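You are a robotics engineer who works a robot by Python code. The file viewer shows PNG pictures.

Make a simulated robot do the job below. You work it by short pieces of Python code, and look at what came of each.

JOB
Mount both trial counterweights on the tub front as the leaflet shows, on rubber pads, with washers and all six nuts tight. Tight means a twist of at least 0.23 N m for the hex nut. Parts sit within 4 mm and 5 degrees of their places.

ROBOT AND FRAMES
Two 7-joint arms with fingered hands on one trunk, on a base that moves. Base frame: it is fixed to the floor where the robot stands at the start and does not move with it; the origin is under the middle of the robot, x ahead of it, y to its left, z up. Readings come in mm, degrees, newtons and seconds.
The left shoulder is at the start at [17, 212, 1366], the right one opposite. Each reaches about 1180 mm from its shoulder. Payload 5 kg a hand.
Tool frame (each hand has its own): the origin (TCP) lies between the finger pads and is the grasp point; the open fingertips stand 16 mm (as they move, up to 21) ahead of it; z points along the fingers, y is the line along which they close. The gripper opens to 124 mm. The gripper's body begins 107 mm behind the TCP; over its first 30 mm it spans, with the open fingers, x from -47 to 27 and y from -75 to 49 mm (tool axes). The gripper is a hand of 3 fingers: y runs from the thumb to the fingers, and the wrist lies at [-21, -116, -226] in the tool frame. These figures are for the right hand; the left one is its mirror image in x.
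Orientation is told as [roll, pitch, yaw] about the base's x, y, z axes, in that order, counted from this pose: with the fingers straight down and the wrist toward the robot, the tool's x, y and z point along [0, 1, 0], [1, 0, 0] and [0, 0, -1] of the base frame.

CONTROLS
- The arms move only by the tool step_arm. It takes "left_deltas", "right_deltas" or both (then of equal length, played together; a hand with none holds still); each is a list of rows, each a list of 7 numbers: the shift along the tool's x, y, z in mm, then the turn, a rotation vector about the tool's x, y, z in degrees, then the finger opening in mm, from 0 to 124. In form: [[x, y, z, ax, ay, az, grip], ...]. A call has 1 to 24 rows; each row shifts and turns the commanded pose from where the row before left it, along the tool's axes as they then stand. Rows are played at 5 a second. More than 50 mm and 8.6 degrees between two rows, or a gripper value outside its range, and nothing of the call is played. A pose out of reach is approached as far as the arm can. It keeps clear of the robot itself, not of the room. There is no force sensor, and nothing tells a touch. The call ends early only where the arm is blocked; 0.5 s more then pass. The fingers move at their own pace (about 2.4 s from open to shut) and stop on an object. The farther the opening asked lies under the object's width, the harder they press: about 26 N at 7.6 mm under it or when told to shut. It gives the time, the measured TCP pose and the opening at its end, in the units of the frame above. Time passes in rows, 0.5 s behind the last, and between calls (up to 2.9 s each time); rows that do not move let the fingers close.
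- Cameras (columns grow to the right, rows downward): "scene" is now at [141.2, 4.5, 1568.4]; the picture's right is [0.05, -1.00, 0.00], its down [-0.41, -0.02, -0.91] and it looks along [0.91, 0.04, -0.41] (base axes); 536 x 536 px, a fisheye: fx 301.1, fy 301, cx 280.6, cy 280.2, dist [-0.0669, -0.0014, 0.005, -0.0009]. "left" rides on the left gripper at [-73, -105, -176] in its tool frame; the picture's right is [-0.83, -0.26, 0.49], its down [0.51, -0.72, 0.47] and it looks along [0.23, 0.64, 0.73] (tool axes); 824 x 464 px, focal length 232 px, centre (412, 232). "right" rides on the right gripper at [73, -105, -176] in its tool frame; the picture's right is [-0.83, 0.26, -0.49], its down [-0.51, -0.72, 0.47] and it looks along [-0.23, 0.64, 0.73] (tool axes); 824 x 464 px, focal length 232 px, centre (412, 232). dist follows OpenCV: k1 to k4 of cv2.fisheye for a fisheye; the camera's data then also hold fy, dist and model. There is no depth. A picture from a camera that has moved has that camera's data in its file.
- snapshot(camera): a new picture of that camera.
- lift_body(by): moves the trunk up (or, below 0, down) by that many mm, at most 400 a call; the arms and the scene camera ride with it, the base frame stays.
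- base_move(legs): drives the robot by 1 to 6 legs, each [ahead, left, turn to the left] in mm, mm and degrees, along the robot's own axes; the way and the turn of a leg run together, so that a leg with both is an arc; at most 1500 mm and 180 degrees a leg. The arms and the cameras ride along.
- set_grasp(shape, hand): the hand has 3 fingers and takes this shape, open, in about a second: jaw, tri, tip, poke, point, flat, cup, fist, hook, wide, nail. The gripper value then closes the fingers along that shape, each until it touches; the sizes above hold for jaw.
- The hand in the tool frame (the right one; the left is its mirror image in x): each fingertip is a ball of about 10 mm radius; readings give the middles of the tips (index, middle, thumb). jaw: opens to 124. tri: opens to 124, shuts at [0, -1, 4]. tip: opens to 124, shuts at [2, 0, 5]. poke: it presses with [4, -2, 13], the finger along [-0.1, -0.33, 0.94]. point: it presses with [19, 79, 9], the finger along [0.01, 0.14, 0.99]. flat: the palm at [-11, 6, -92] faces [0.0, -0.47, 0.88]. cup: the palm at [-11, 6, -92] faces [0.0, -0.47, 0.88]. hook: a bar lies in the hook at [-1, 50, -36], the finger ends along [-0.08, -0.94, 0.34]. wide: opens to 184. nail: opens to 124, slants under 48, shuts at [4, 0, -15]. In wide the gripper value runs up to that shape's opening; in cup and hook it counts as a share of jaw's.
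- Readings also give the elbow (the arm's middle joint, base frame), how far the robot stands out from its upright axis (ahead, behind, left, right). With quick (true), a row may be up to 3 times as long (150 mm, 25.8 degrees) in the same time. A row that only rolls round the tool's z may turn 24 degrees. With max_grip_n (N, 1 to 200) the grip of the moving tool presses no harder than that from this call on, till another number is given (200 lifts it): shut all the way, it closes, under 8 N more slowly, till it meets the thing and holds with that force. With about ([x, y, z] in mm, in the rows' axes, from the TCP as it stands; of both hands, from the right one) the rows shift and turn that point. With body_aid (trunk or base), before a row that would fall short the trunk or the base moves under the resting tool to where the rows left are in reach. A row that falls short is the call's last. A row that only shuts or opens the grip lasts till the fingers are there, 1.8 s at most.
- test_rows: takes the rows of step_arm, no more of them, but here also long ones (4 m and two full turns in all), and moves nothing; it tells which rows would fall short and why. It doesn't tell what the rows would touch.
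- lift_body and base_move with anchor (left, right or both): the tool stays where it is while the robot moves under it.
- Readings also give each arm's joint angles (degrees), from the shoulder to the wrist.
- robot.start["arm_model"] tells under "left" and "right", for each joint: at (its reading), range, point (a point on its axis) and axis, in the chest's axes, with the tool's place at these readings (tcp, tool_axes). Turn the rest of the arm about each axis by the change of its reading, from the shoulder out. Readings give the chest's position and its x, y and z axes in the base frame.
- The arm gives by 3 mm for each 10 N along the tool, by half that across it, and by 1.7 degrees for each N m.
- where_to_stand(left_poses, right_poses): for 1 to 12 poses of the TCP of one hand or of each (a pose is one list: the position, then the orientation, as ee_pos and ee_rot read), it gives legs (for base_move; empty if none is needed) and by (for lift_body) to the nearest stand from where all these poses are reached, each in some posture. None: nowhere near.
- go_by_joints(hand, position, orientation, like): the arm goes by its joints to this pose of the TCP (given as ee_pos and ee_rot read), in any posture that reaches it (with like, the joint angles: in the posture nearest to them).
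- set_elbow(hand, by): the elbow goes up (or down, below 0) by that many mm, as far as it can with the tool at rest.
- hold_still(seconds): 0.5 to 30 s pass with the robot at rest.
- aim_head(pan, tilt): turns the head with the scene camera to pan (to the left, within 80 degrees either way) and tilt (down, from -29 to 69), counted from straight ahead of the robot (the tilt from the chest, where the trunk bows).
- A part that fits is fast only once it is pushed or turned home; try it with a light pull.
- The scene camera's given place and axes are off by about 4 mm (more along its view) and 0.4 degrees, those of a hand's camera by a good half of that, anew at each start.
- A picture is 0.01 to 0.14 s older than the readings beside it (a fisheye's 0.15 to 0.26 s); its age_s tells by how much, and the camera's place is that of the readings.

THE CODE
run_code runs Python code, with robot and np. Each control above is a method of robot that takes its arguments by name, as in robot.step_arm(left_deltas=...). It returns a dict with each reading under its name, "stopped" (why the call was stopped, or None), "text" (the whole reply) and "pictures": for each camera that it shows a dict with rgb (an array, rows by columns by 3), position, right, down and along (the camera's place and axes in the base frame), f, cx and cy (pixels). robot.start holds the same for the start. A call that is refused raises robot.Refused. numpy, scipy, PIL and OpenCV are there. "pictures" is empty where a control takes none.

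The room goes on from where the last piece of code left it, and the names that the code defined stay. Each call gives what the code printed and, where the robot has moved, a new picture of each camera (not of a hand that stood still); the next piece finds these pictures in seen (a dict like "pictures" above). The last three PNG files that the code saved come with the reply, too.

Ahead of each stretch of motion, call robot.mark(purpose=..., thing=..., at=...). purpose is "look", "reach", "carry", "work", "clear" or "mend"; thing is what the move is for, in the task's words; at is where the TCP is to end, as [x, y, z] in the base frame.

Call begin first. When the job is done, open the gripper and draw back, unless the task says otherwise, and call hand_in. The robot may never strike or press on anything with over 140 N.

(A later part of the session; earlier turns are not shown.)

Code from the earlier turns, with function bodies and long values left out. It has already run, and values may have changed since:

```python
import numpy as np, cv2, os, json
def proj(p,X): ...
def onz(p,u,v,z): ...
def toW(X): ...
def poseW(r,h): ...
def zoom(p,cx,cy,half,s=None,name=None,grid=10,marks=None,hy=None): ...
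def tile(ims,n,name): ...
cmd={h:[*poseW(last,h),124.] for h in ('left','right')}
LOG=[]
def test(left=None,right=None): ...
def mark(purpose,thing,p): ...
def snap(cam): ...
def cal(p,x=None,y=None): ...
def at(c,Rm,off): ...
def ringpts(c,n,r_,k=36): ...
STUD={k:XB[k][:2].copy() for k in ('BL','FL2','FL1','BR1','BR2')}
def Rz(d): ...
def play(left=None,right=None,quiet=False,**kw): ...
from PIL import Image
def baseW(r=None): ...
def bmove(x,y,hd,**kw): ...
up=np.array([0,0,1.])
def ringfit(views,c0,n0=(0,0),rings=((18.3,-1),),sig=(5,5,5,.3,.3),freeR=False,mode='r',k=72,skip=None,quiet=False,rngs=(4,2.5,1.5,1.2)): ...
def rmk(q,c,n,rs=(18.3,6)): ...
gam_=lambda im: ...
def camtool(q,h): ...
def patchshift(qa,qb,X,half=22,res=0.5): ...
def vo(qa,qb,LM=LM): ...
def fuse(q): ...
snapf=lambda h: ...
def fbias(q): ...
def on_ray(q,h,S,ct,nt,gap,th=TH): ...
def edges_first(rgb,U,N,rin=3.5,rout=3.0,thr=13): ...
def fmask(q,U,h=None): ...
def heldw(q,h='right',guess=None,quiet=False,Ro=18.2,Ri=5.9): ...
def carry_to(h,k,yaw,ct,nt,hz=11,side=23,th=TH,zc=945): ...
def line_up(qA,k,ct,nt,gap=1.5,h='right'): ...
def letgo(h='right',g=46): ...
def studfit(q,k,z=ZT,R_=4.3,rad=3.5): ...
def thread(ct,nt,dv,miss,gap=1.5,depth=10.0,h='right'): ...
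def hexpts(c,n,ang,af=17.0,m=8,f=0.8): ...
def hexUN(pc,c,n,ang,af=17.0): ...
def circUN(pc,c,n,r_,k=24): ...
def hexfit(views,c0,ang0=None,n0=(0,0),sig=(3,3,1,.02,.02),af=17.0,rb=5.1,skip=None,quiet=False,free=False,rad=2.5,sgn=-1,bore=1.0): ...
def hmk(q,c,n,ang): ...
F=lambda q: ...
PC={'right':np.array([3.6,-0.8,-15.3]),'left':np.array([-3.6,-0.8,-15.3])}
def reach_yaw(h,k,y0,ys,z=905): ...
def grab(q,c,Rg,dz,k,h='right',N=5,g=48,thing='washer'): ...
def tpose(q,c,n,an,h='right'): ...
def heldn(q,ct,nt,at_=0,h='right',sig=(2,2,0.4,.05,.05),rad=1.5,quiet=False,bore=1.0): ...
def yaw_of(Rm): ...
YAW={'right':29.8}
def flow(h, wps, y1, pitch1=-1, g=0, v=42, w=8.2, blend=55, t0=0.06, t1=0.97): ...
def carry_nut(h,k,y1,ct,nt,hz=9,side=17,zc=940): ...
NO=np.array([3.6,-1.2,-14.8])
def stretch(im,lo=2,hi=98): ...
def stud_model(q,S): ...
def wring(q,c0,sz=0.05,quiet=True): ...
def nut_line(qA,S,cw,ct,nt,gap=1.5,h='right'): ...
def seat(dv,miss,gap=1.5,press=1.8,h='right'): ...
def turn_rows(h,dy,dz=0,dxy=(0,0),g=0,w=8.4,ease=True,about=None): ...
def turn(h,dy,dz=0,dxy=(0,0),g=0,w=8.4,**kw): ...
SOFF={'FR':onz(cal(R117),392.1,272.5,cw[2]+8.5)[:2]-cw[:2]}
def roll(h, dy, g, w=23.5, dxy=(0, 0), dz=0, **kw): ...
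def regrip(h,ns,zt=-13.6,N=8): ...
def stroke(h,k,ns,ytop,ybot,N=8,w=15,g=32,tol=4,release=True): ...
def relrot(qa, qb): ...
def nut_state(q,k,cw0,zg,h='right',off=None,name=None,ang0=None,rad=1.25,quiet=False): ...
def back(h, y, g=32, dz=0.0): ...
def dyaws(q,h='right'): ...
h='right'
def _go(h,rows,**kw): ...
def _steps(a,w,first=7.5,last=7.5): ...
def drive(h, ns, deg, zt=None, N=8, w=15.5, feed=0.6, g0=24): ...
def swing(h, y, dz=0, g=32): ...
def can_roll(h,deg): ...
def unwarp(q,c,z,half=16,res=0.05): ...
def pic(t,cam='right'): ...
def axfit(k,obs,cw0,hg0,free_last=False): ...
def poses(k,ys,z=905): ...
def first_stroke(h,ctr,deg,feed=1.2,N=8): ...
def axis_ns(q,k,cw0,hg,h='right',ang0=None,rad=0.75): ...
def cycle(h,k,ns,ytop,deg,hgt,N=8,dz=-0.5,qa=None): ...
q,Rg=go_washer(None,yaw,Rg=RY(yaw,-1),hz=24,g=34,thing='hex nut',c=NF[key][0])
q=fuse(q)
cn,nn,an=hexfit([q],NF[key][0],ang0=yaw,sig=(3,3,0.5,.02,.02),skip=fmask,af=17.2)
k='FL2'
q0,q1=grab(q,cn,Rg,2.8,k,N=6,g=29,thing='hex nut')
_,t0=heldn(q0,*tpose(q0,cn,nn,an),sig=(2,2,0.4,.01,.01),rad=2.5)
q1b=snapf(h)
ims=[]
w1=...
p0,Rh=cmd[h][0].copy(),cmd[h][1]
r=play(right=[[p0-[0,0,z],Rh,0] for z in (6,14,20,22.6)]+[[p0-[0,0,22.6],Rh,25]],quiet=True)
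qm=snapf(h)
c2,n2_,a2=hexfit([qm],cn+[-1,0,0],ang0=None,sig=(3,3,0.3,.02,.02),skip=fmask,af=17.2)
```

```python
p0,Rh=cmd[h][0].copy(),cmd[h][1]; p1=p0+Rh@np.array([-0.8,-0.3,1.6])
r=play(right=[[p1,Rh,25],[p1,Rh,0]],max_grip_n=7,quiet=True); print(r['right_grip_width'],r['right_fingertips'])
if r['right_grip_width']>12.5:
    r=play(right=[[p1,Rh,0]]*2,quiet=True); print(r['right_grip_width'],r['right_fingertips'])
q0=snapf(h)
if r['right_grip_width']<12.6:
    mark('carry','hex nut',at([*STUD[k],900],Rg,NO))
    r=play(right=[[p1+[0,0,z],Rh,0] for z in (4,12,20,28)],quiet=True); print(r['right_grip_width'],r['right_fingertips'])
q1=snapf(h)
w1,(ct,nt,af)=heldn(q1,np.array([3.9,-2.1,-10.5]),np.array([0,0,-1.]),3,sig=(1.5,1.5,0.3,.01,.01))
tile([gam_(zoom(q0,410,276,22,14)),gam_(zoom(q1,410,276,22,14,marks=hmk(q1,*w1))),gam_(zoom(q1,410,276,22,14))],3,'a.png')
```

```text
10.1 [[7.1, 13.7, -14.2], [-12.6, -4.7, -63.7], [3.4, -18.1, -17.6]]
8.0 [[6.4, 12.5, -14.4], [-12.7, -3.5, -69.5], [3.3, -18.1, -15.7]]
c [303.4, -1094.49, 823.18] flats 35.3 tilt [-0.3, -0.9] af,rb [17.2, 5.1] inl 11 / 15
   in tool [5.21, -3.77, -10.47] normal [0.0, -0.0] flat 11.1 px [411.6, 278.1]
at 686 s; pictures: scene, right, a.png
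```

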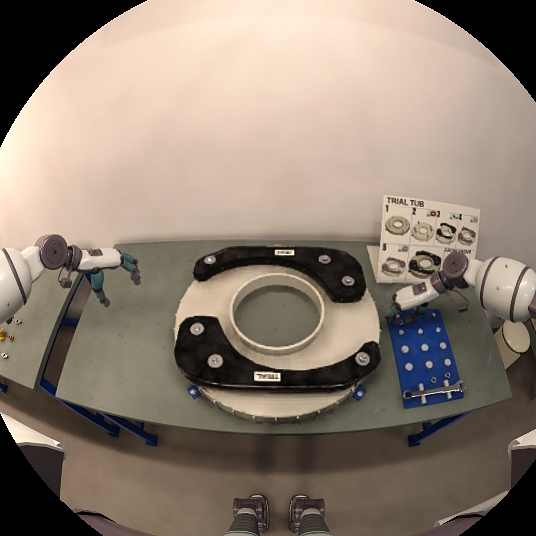

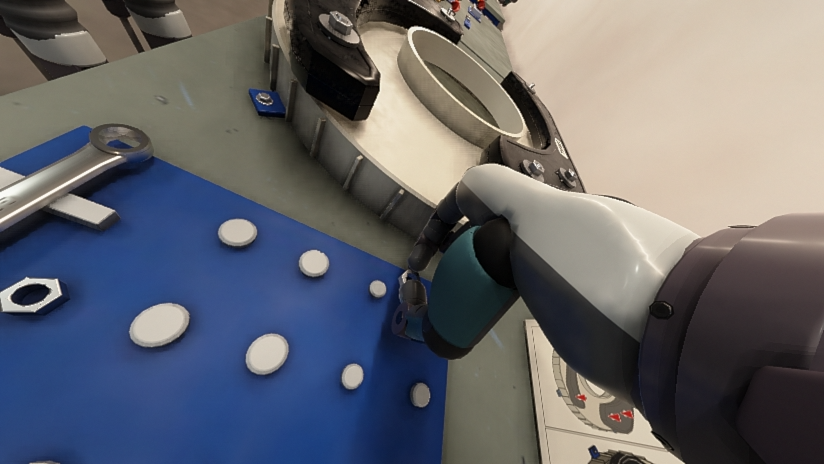

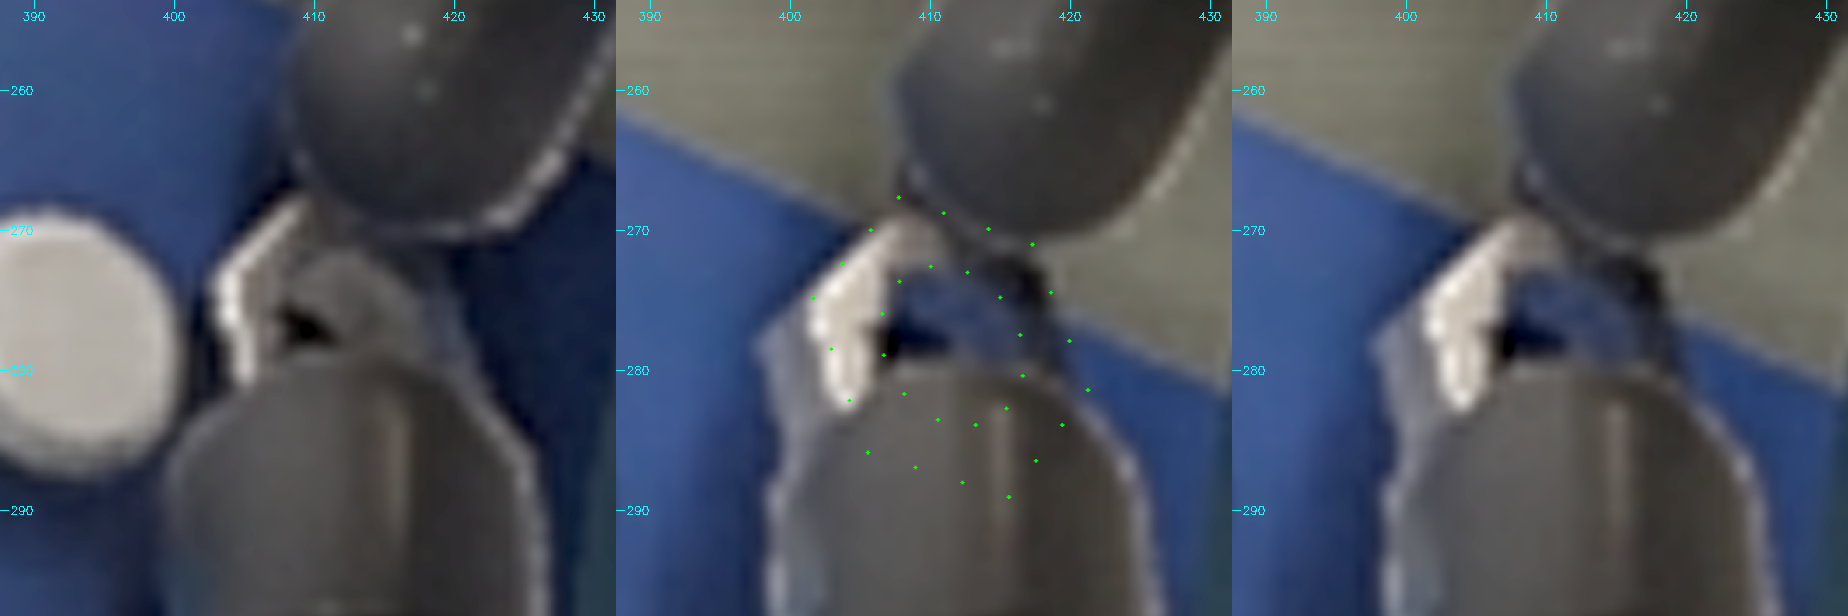

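```python
seenb=[]
for r_ in LOG:
    b=r_.get('robot x, y, heading')
    if b is None: continue
    w=toW([b[0],b[1],0])[:2]
    if not seenb or np.linalg.norm(w-seenb[-1][1])>25: seenb.append((r_['t'],w,r_.get('trunk travel left (down, up)'),r_.get('stopped')))
for s in seenb: print(s[0],np.round(s[1]),s[2],s[3])
w1,(ct,nt,af)=heldn(q1,np.array([4.3,-2.3,-7.8]),np.array([0,0,-1.]),6,sig=(1.5,1.5,0.3,.01,.01))
w2,t2=heldn(q1,ct,nt,6,sig=(1.5,1.5,0.3,.3,.3))
sc=snap('scene'); Image.fromarray(zoom(sc,90,310,90,8,grid=20)).save('b.png')
tile([gam_(zoom(q1,410,278,20,15,marks=hmk(q1,*w1))),gam_(zoom(q1,410,278,20,15,marks=hmk(q1,*w2)))],2,'a.png')
```

```text
14.7 [-382. -757.] [-549.0, 14.0] None
113.9 [-289. -756.] [-549.0, 15.0] None
142.2 [-316. -349.] [-549.0, 15.0] None
254.1 [-338.  -94.] [-550.0, 14.0] None
289.6 [-478.  -92.] [-550.0, 14.0] None
313.6 [-296. -730.] [-549.0, 14.0] None
c [304.16, -1093.68, 820.52] flats 33.9 tilt [-0.3, -0.8] af,rb [17.2, 5.1] inl 14 / 18
   in tool [4.55, -2.92, -7.79] normal [0.0, -0.0] flat 9.7 px [410.9, 278.7]
c [304.28, -1093.64, 820.52] flats 32.4 tilt [-3.7, 0.1] af,rb [17.2, 5.1] inl 15 / 18
   in tool [4.43, -2.88, -7.79] normal [3.5, 0.6] flat 8.2 px [411.1, 278.7]
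at 686 s; pictures: b.png, a.png
```

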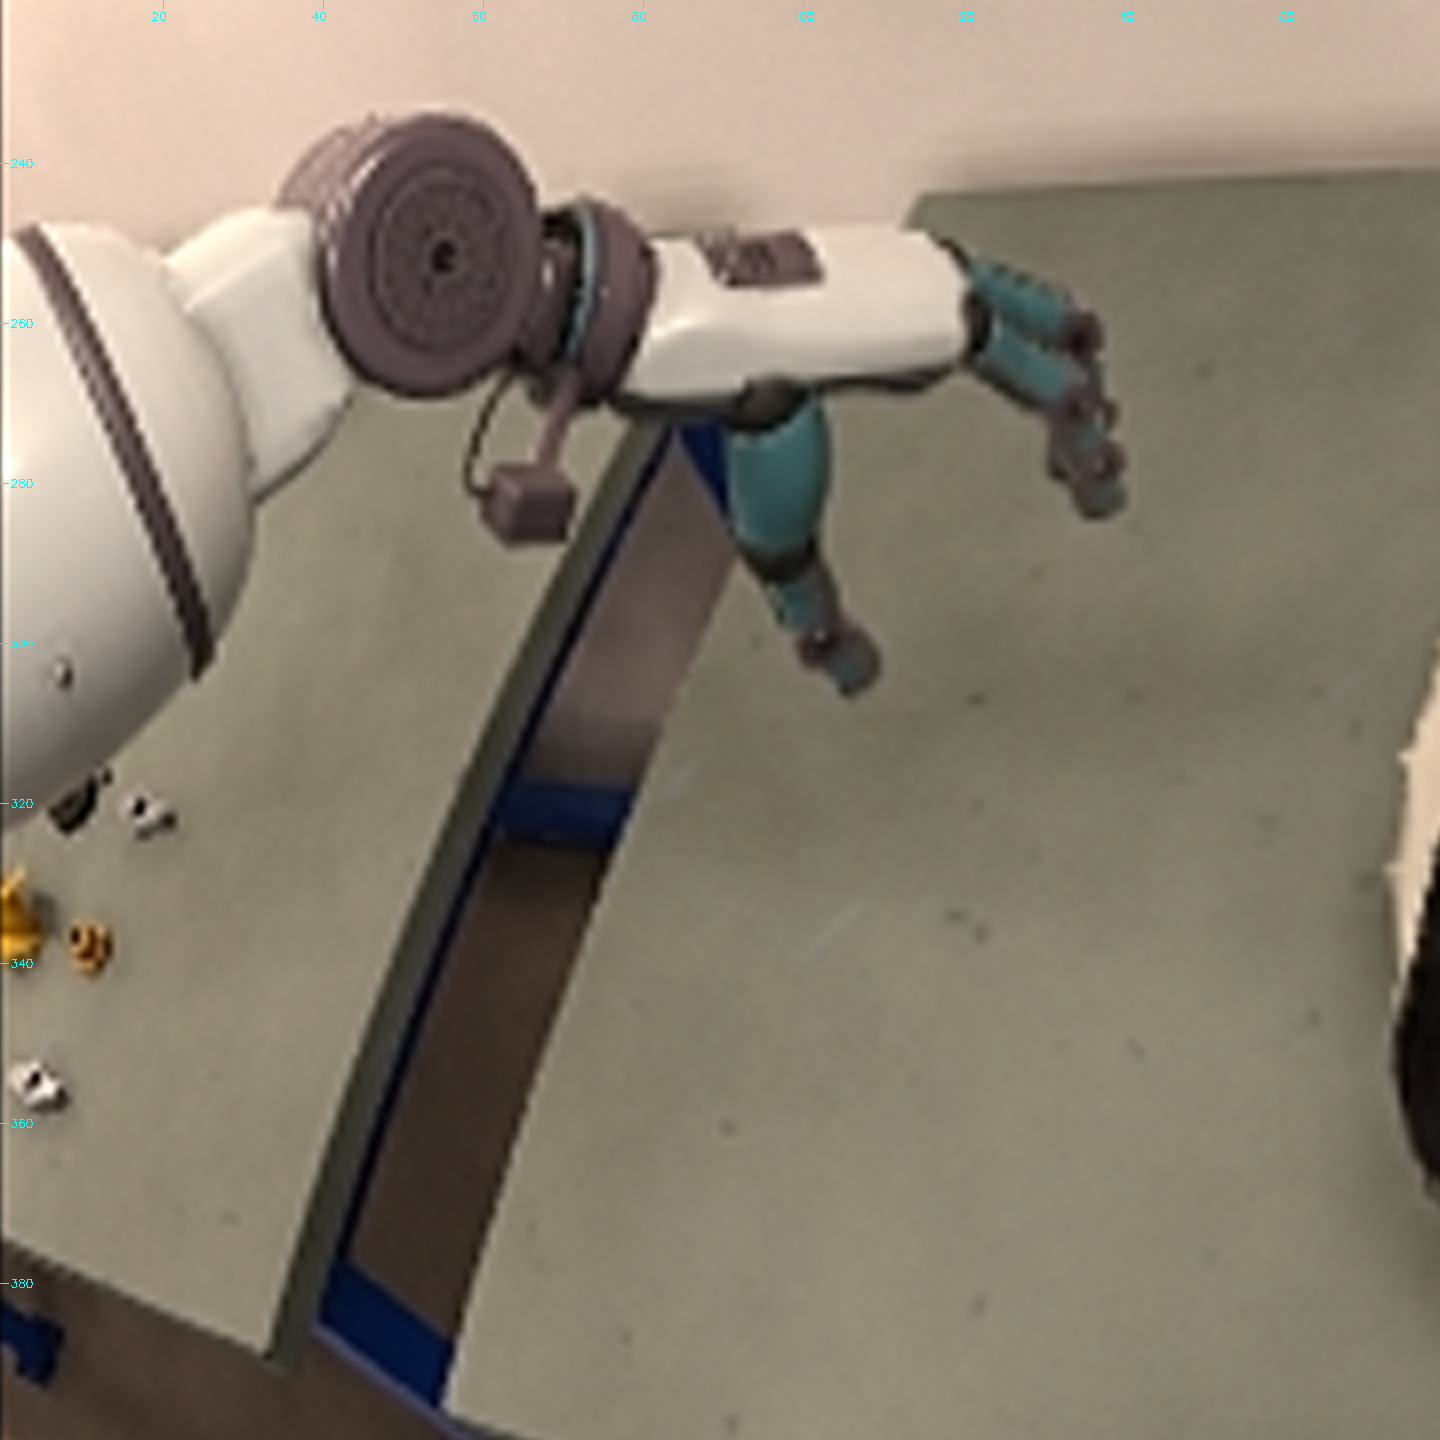

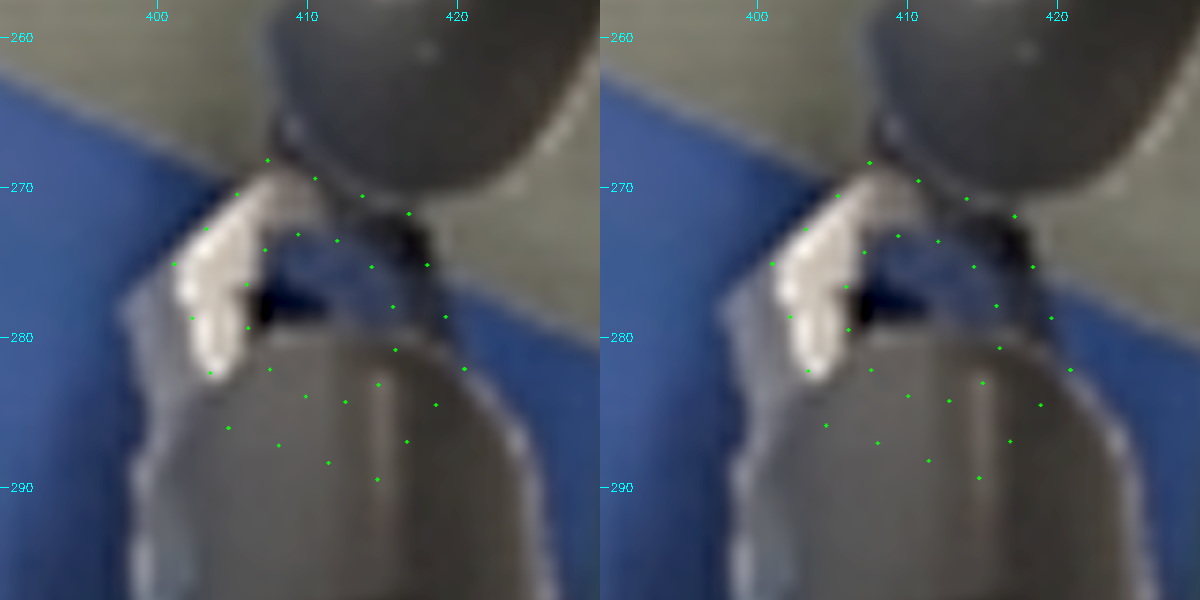

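```python
def ride(x,y,hd):
    b0=np.array(baseW()); r=bmove(x,y,hd); b1=np.array(baseW()); Q=Rz(b1[2]-b0[2])
    for hh in cmd:
        cmd[hh][0]=np.r_[b1[:2],0]+Q@(cmd[hh][0]-np.r_[b0[:2],0]); cmd[hh][1]=Q@cmd[hh][1]
    for hh in YAW: YAW[hh]+=b1[2]-b0[2]
    return r
c0=cmd[h][0]+cmd[h][1]@PC[h]
path=flow(h,[c0+[-8,5,112],c0+[-45,85,122]],132,0,blend=45)
t=test(right=path); assert 'every row' in t['text']
r=play(right=path,quiet=True); YAW[h]=132
r=ride(-270,-430,0.5); q2=snapf(h); print(r['t'],r['right_grip_width'],fbias(q2),dyaws(q2),YAW, poseW(r,'left')[0])
w1,(ct2,nt2,af2)=heldn(q2,ct,nt,6,sig=(1.5,1.5,0.3,.01,.01))
tile([gam_(zoom(q2,410,278,20,15,marks=hmk(q2,*w1))),gam_(zoom(q2,410,278,20,15))],2,'a.png')
for y1 in (235,250,265):
    t=reach_yaw(h,k,(y1+132)/2,[y1,190,130,70,10,-40,y1-300]); print(y1,t['text'][:160].split('\n')[0])
```

```text
7 rows: every row is in reach
right fingertips at the last pose, as now bent (base frame): [[1390.0, -695.0, 947.0], [1408.0, -678.0, 1003.0], [1421.0, -696.0, 949.0]]
base [-266.7 -428.9    0.3] None
691.3 8.0 [-2.4  2.2 -0.1] (np.float64(0.31), np.float64(0.31)) {'right': np.float64(131.8)} [324.8  11.5 966.1]
c [286.89, -704.26, 941.12] flats 19.4 tilt [0.3, 0.2] af,rb [17.2, 5.1] inl 13 / 18
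   in tool [4.06, -3.2, -7.79] normal [0.0, -0.0] flat 7.3 px [411.3, 279.2]
235 every row is in reach
250 every row is in reach
265 every row is in reach
at 691 s; pictures: scene, right, left, a.png
```

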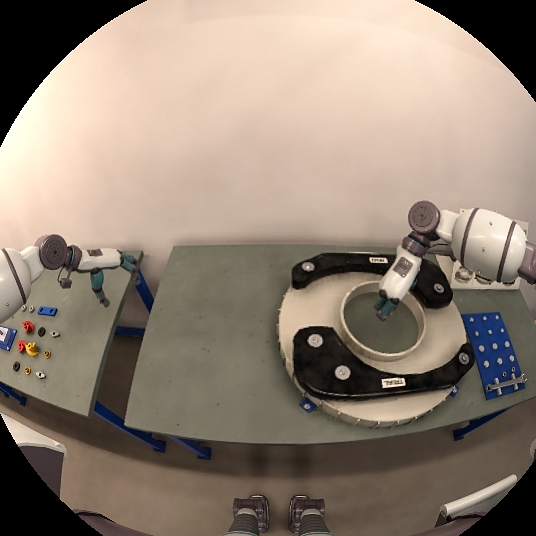

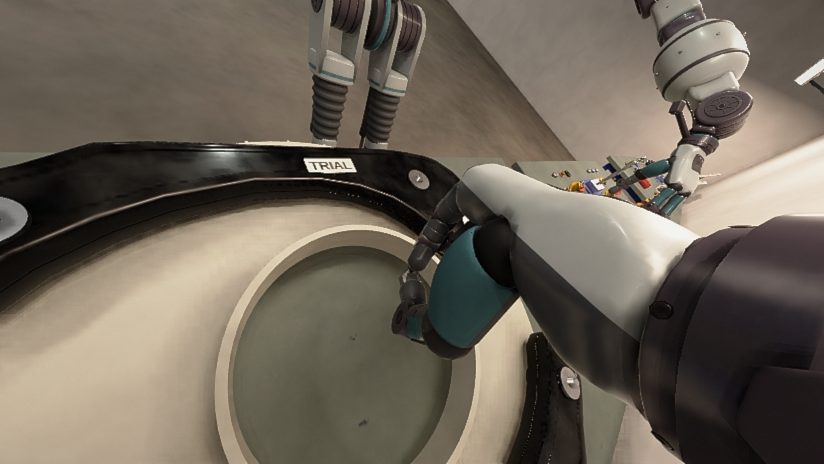

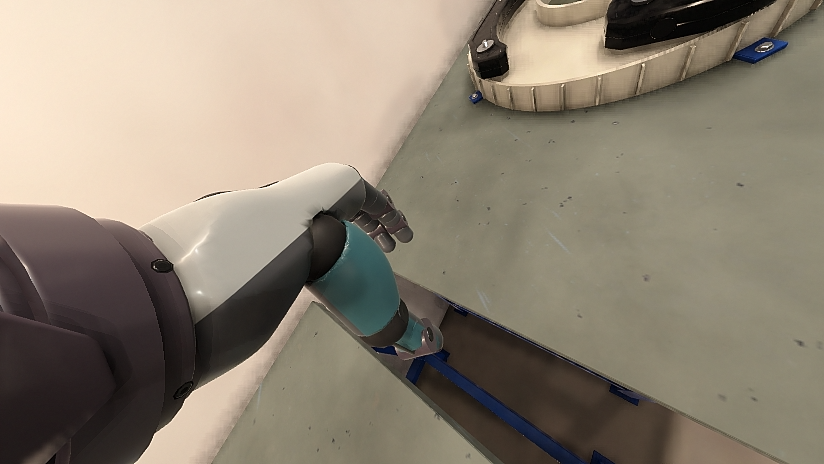

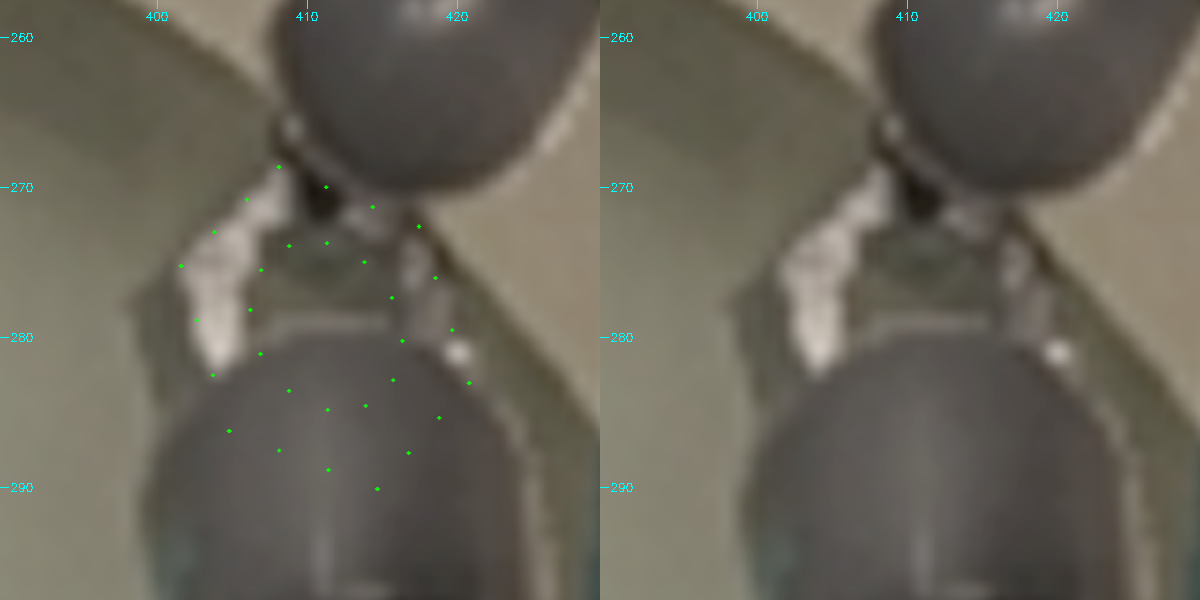

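```python
ct=np.array([4.3,-2.7,-7.4]); nt=np.array([0,0,-1.])
ytop=230
for y1 in (250,265):
    t=reach_yaw(h,k,(y1+132)/2,[y1,190,130,70,10,-40,y1-360]); print(y1,t['text'][:160].split('\n')[0])
    if 'every row' in t['text'] and ytop==230: ytop=y1
print(ytop)
qA=carry_nut(h,k,ytop,ct,nt)
cw=ringfit([qA],[*STUD[k],891.8],rings=((18.2,-1),),sig=(4,4,1,.01,.01),skip=fmask,rngs=(6,4,2.5,1.5,1.2))[0]
wA,tA=heldn(qA,ct,nt,6,sig=(1,1,0.2,.01,.01))
uS=proj(cal(qA),cw+[0,0,9.0]); print(uS)
tile([gam_(zoom(qA,uS[0],uS[1],16,24,marks=proj(cal(qA),ringpts(cw+[0,0,9.0],up,4.3,16)))),gam_(zoom(qA,412,277,16,24,marks=hmk(qA,*wA)))],2,'a.png')
Image.fromarray(gam_(zoom(qA,394,278,30,14,marks=rmk(qA,cw,up,(18.2,))))).save('b.png')
```

```text
250 right hand would fall short: row 8 (row 8: joint 6, 7 at its end (1 is at the shoulder); short by 3.0 mm and 26.0 degrees; another posture of the arm reaches th
265 right hand would fall short: row 8 (row 8: joint 6, 7 at its end (1 is at the shoulder); short by 2.0 mm and 12.0 degrees; another posture of the arm reaches th
230
15 rows: every row is in reach
right fingertips at the last pose, as now bent (base frame): [[1048.0, -354.0, 925.0], [1029.0, -338.0, 981.0], [1045.0, -323.0, 927.0]]
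t 694.8 g 8.0 bias [-2.9  2.  -0.7] [92.5, 24.3, -109.1, 104.0, 96.7, -102.0, -148.2] [ 195.  -805.8 1291.2]
c [235.38, -514.38, 892.2] tilt 0.2 toward 88 R [18.2] inl 71 / 72 med 0.06
c [221.53, -501.05, 917.34] flats 57.9 tilt [0.3, 0.1] af,rb [17.2, 5.1] inl 25 / 26
   in tool [4.19, -2.29, -7.41] normal [0.1, -0.0] flat 7.7 px [411.3, 278.4]
[385.6 273.1]
at 695 s; pictures: scene, right, a.png, b.png
```

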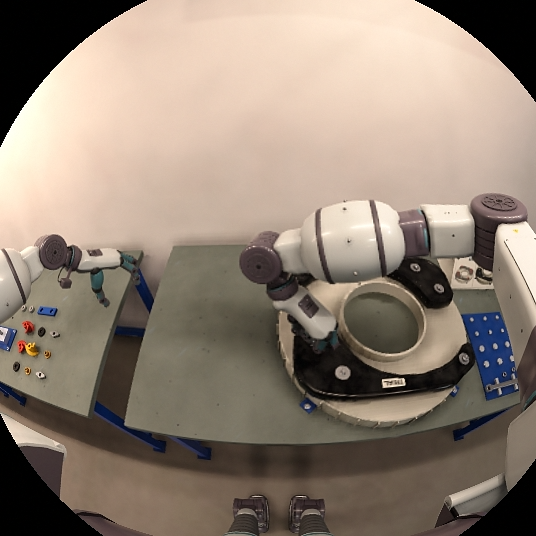

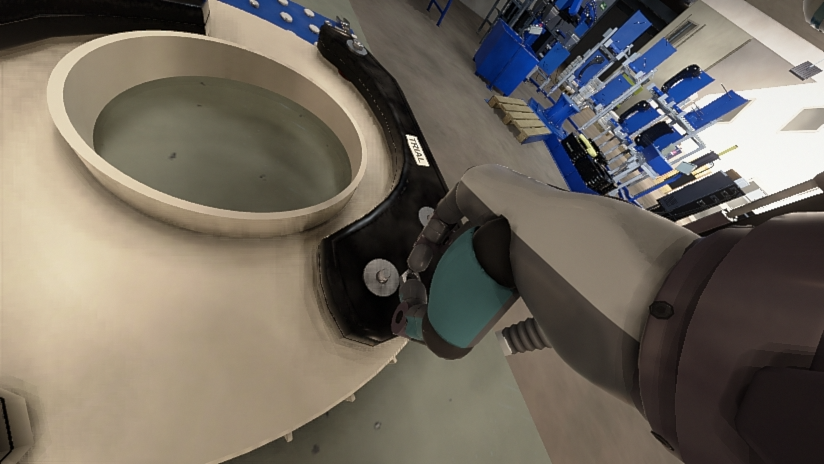

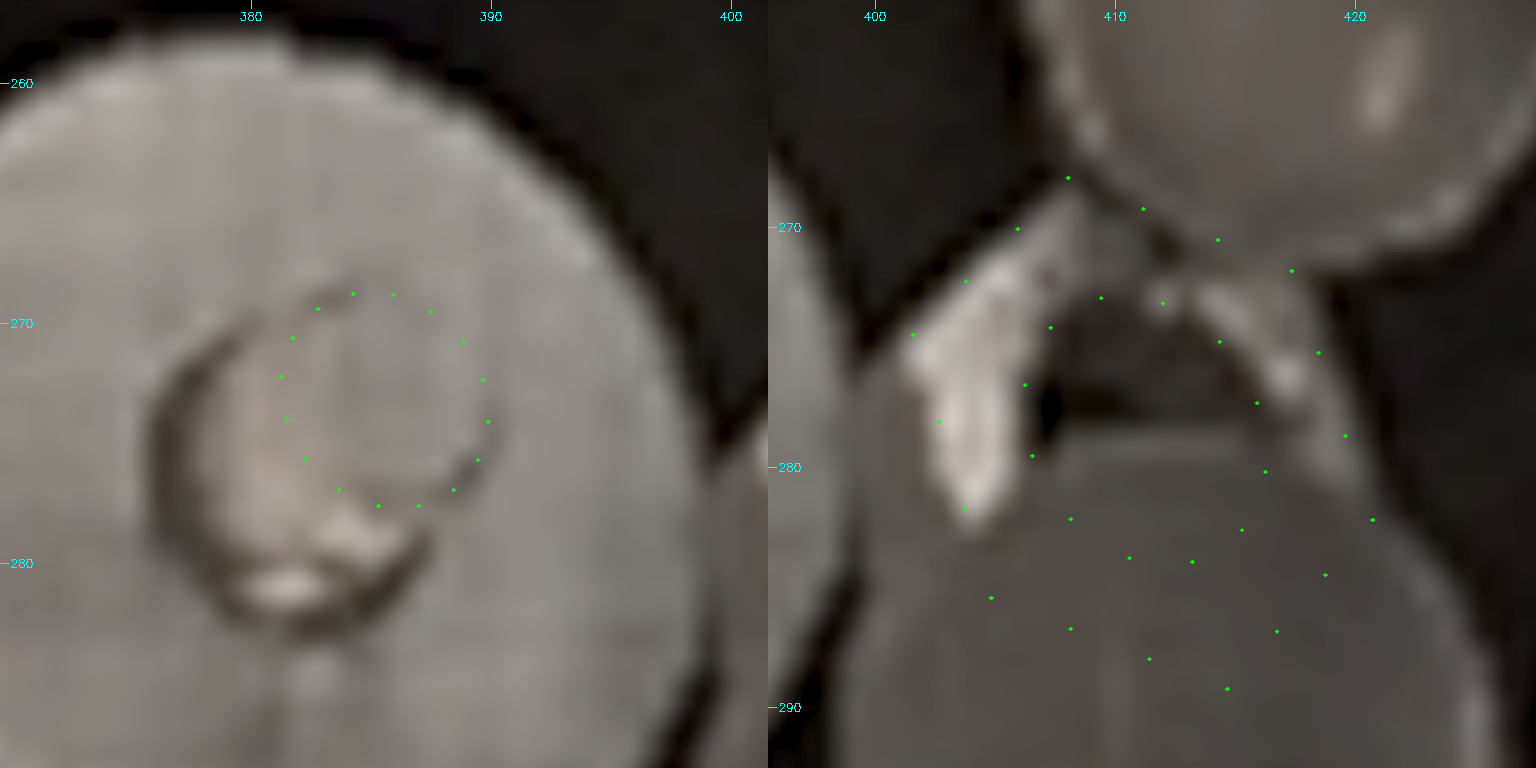

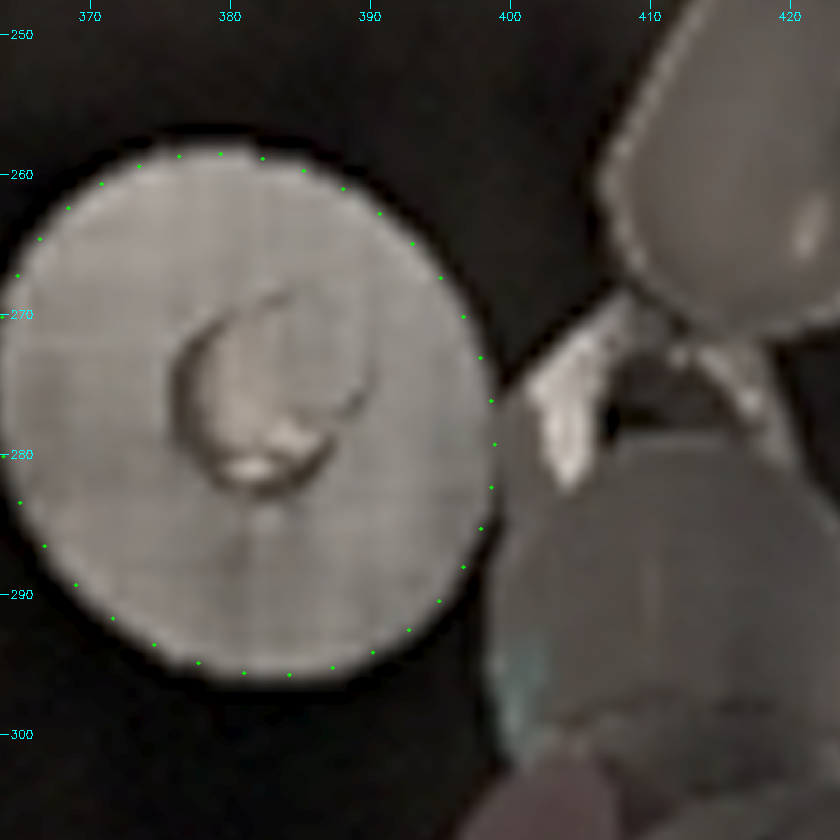

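```python
ct,nt=tA[0],tA[1]
S=onz(cal(qA),386.0,272.8,cw[2]+9.0); SOFF[k]=S[:2]-cw[:2]; print(SOFF[k])
dv,miss,qB,cwB,SB=nut_line(qA,S,cw,ct,nt,gap=2.5)
wB,tB=heldn(qB,ct,nt,6,sig=(1.5,1.5,0.3,.02,.02),rad=1.5); print(qB['read']['right_grip_width'],dv)
```

```text
[-0.5 -0.2]
c [236.48, -514.65, 893.95] tilt 0.0 toward -104 R [18.2] inl 34 / 34 med 0.07
miss [1.6 0.9 0. ] bias [-3.3  0.8  1.1]
c [236.36, -515.68, 913.65] flats 57.6 tilt [0.6, 0.0] af,rb [17.2, 5.1] inl 23 / 26
   in tool [4.63, -2.15, -7.42] normal [0.2, -0.2] flat 7.4 px [410.9, 278.0]
8.0 [0.7 0.2 1. ]
at 696 s; pictures: scene, right, a.png
```

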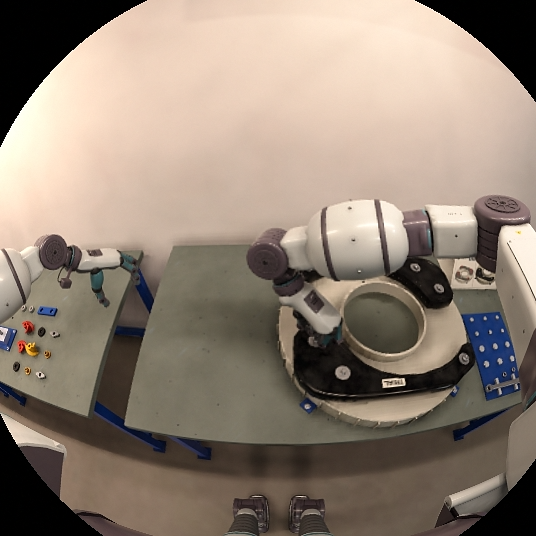

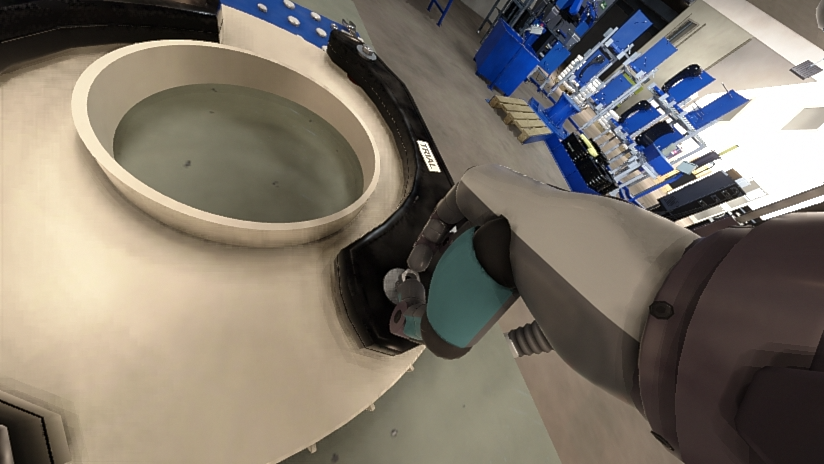

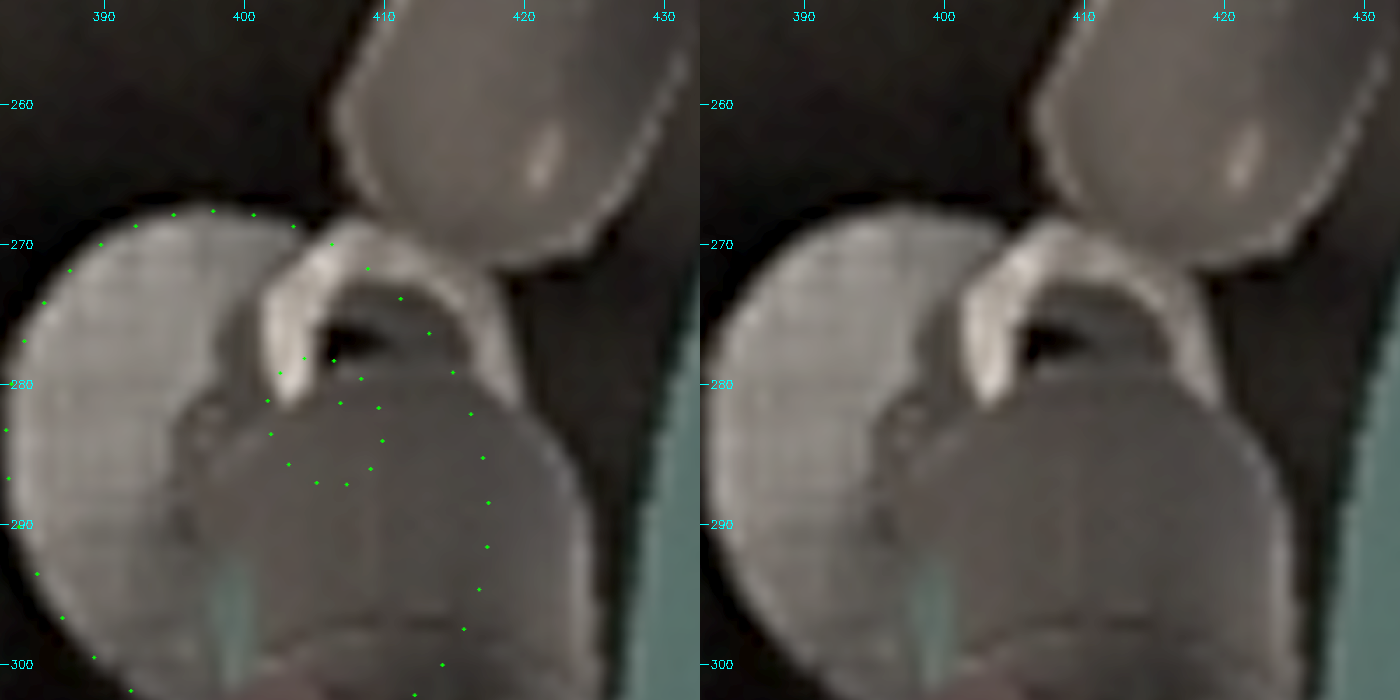

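```python
qS=seat(dv,miss*0.9,gap=3.2,press=3.0)
ns=nut_state(qS,k,cwB-[0.5,0.2,0.9],13.3,ang0=YAW[h]+6); print(qS['read']['right_grip_width'],fbias(qS),fbias(qS)-fbias(qB))
wS,tS=heldn(qS,ct,nt,6,sig=(1.5,1.5,0.3,.05,.05),rad=1.5)
tile([ns['im'],gam_(zoom(qS,410,276,22,14))],2,'a.png'); print(can_roll(h,-305))
```

```text
nut top over washer 13.5 side 0.18 flats 48.5 in tool [4.9, -3.0, -8.0] rel -1.7 score 0.65
8.0 [-3.8  1.2 -0.1] [-0.5  0.4 -1.2]
c [235.01, -514.91, 905.95] flats 51.3 tilt [1.1, -0.2] af,rb [17.2, 5.1] inl 26 / 26
   in tool [4.5, -2.41, -7.41] normal [0.9, -0.4] flat 1.1 px [410.9, 278.3]
every row is in reach
at 697 s; pictures: scene, right, a.png
```

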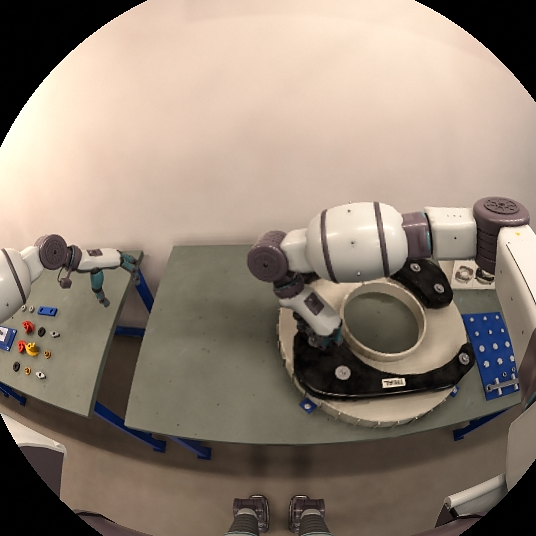

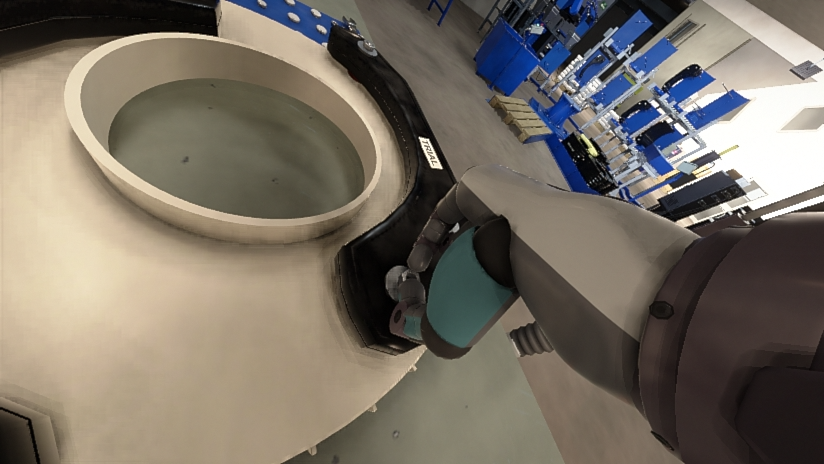

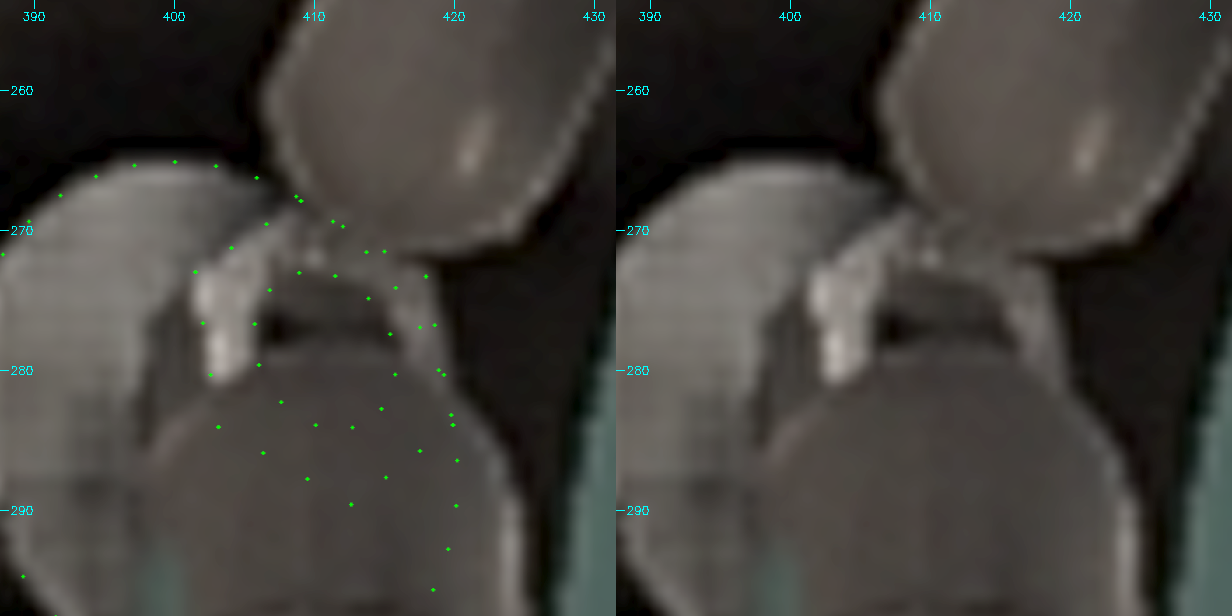

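```python
mark('work','hex nut',cmd[h][0]-[0,0,10])
qc=first_stroke(h,[4.6,-2.5],300,feed=1.5)
n2=nut_state(qc,k,ns['cw'],12.2,ang0=YAW[h]+5)
tile([gam_(zoom(qc,410,276,22,14)),n2['im']],2,'b.png')
if n2['hgt']<13.2 and n2['score']>0.45:
    n1,n2=cycle(h,k,n2,ytop,300,12.1,dz=-4.5)
```

```text
t 702.4 yaw -70.0 g 8.6 [[6.4, 12.5, -14.4], [3.3, -17.8, -17.4]] bias [-3.8  0.8 -0.7] dyaw (np.float64(0.36), np.float64(0.35))
nut top over washer 12.51 side 0.12 flats 2.5 in tool [5.1, -3.3, -9.0] rel 12.1 score 0.55
Traceback (most recent call last):
  File "code220", line 5, in <module>
    if n2['hgt']<13.2 and n2['score']>0.45:
                          ~~^^^^^^^^^
KeyError: 'score'
at 702 s; pictures: scene, right, b.png
```

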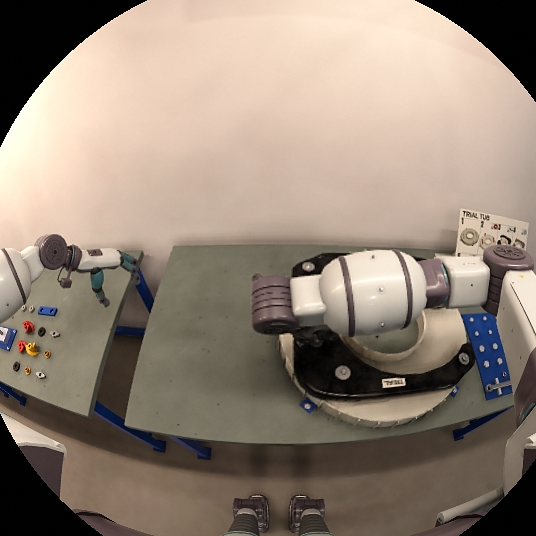

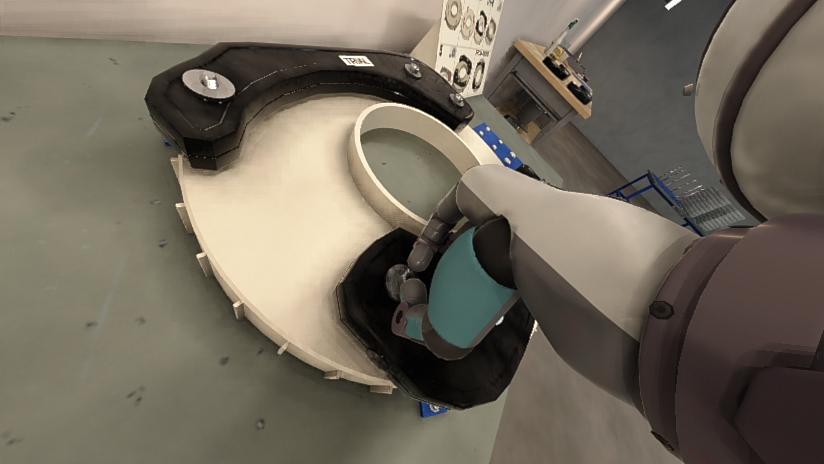

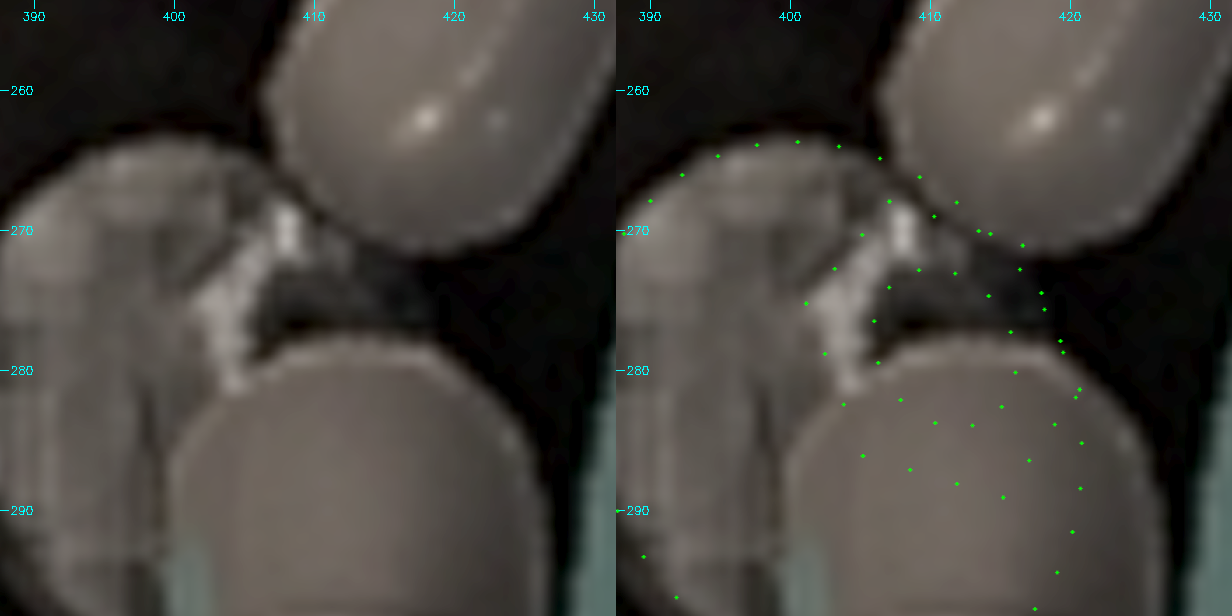

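```python
n1,n2=cycle(h,k,n2,ytop,300,12.1,dz=-4.2)
if n2 is not None: n1,n2=cycle(h,k,n2,ytop,300,10.85,dz=-0.8)
```

```text
t 709.0 yaw 230.0 g 32.8 [[4.1, 25.6, -15.2], [3.2, -26.9, -15.9]] bias [-2.8  0.8 -0.5] dyaw (np.float64(0.29), np.float64(0.23))
nut top over washer 11.8 side 0.12 flats 53.5 in tool [4.0, -3.0, -12.3] rel 3.2 score 0.65
shift [-0.4 -0.9  1.2]
t 715.8 yaw -70.0 g 9.2 [[5.0, 13.2, -14.1], [2.1, -18.0, -16.3]] bias [-3.   0.2  1.3] dyaw (np.float64(0.03), np.float64(0.07))
t 722.6 yaw 230.0 g 32.2 [[4.1, 25.6, -15.1], [2.9, -26.8, -15.9]] bias [-2.5  1.2 -1. ] dyaw (np.float64(0.38), np.float64(0.27))
nut top over washer 10.74 side 0.29 flats 56.0 in tool [4.4, -1.9, -14.0] rel 5.6 score 0.61
shift [-0.1  0.  -0.3]
t 729.4 yaw -70.0 g 10.0 [[5.0, 14.4, -13.9], [0.7, -18.5, -16.9]] bias [-3.4  0.7  2. ] dyaw (np.float64(0.31), np.float64(0.23))
at 729 s; pictures: scene, right, a.png
```

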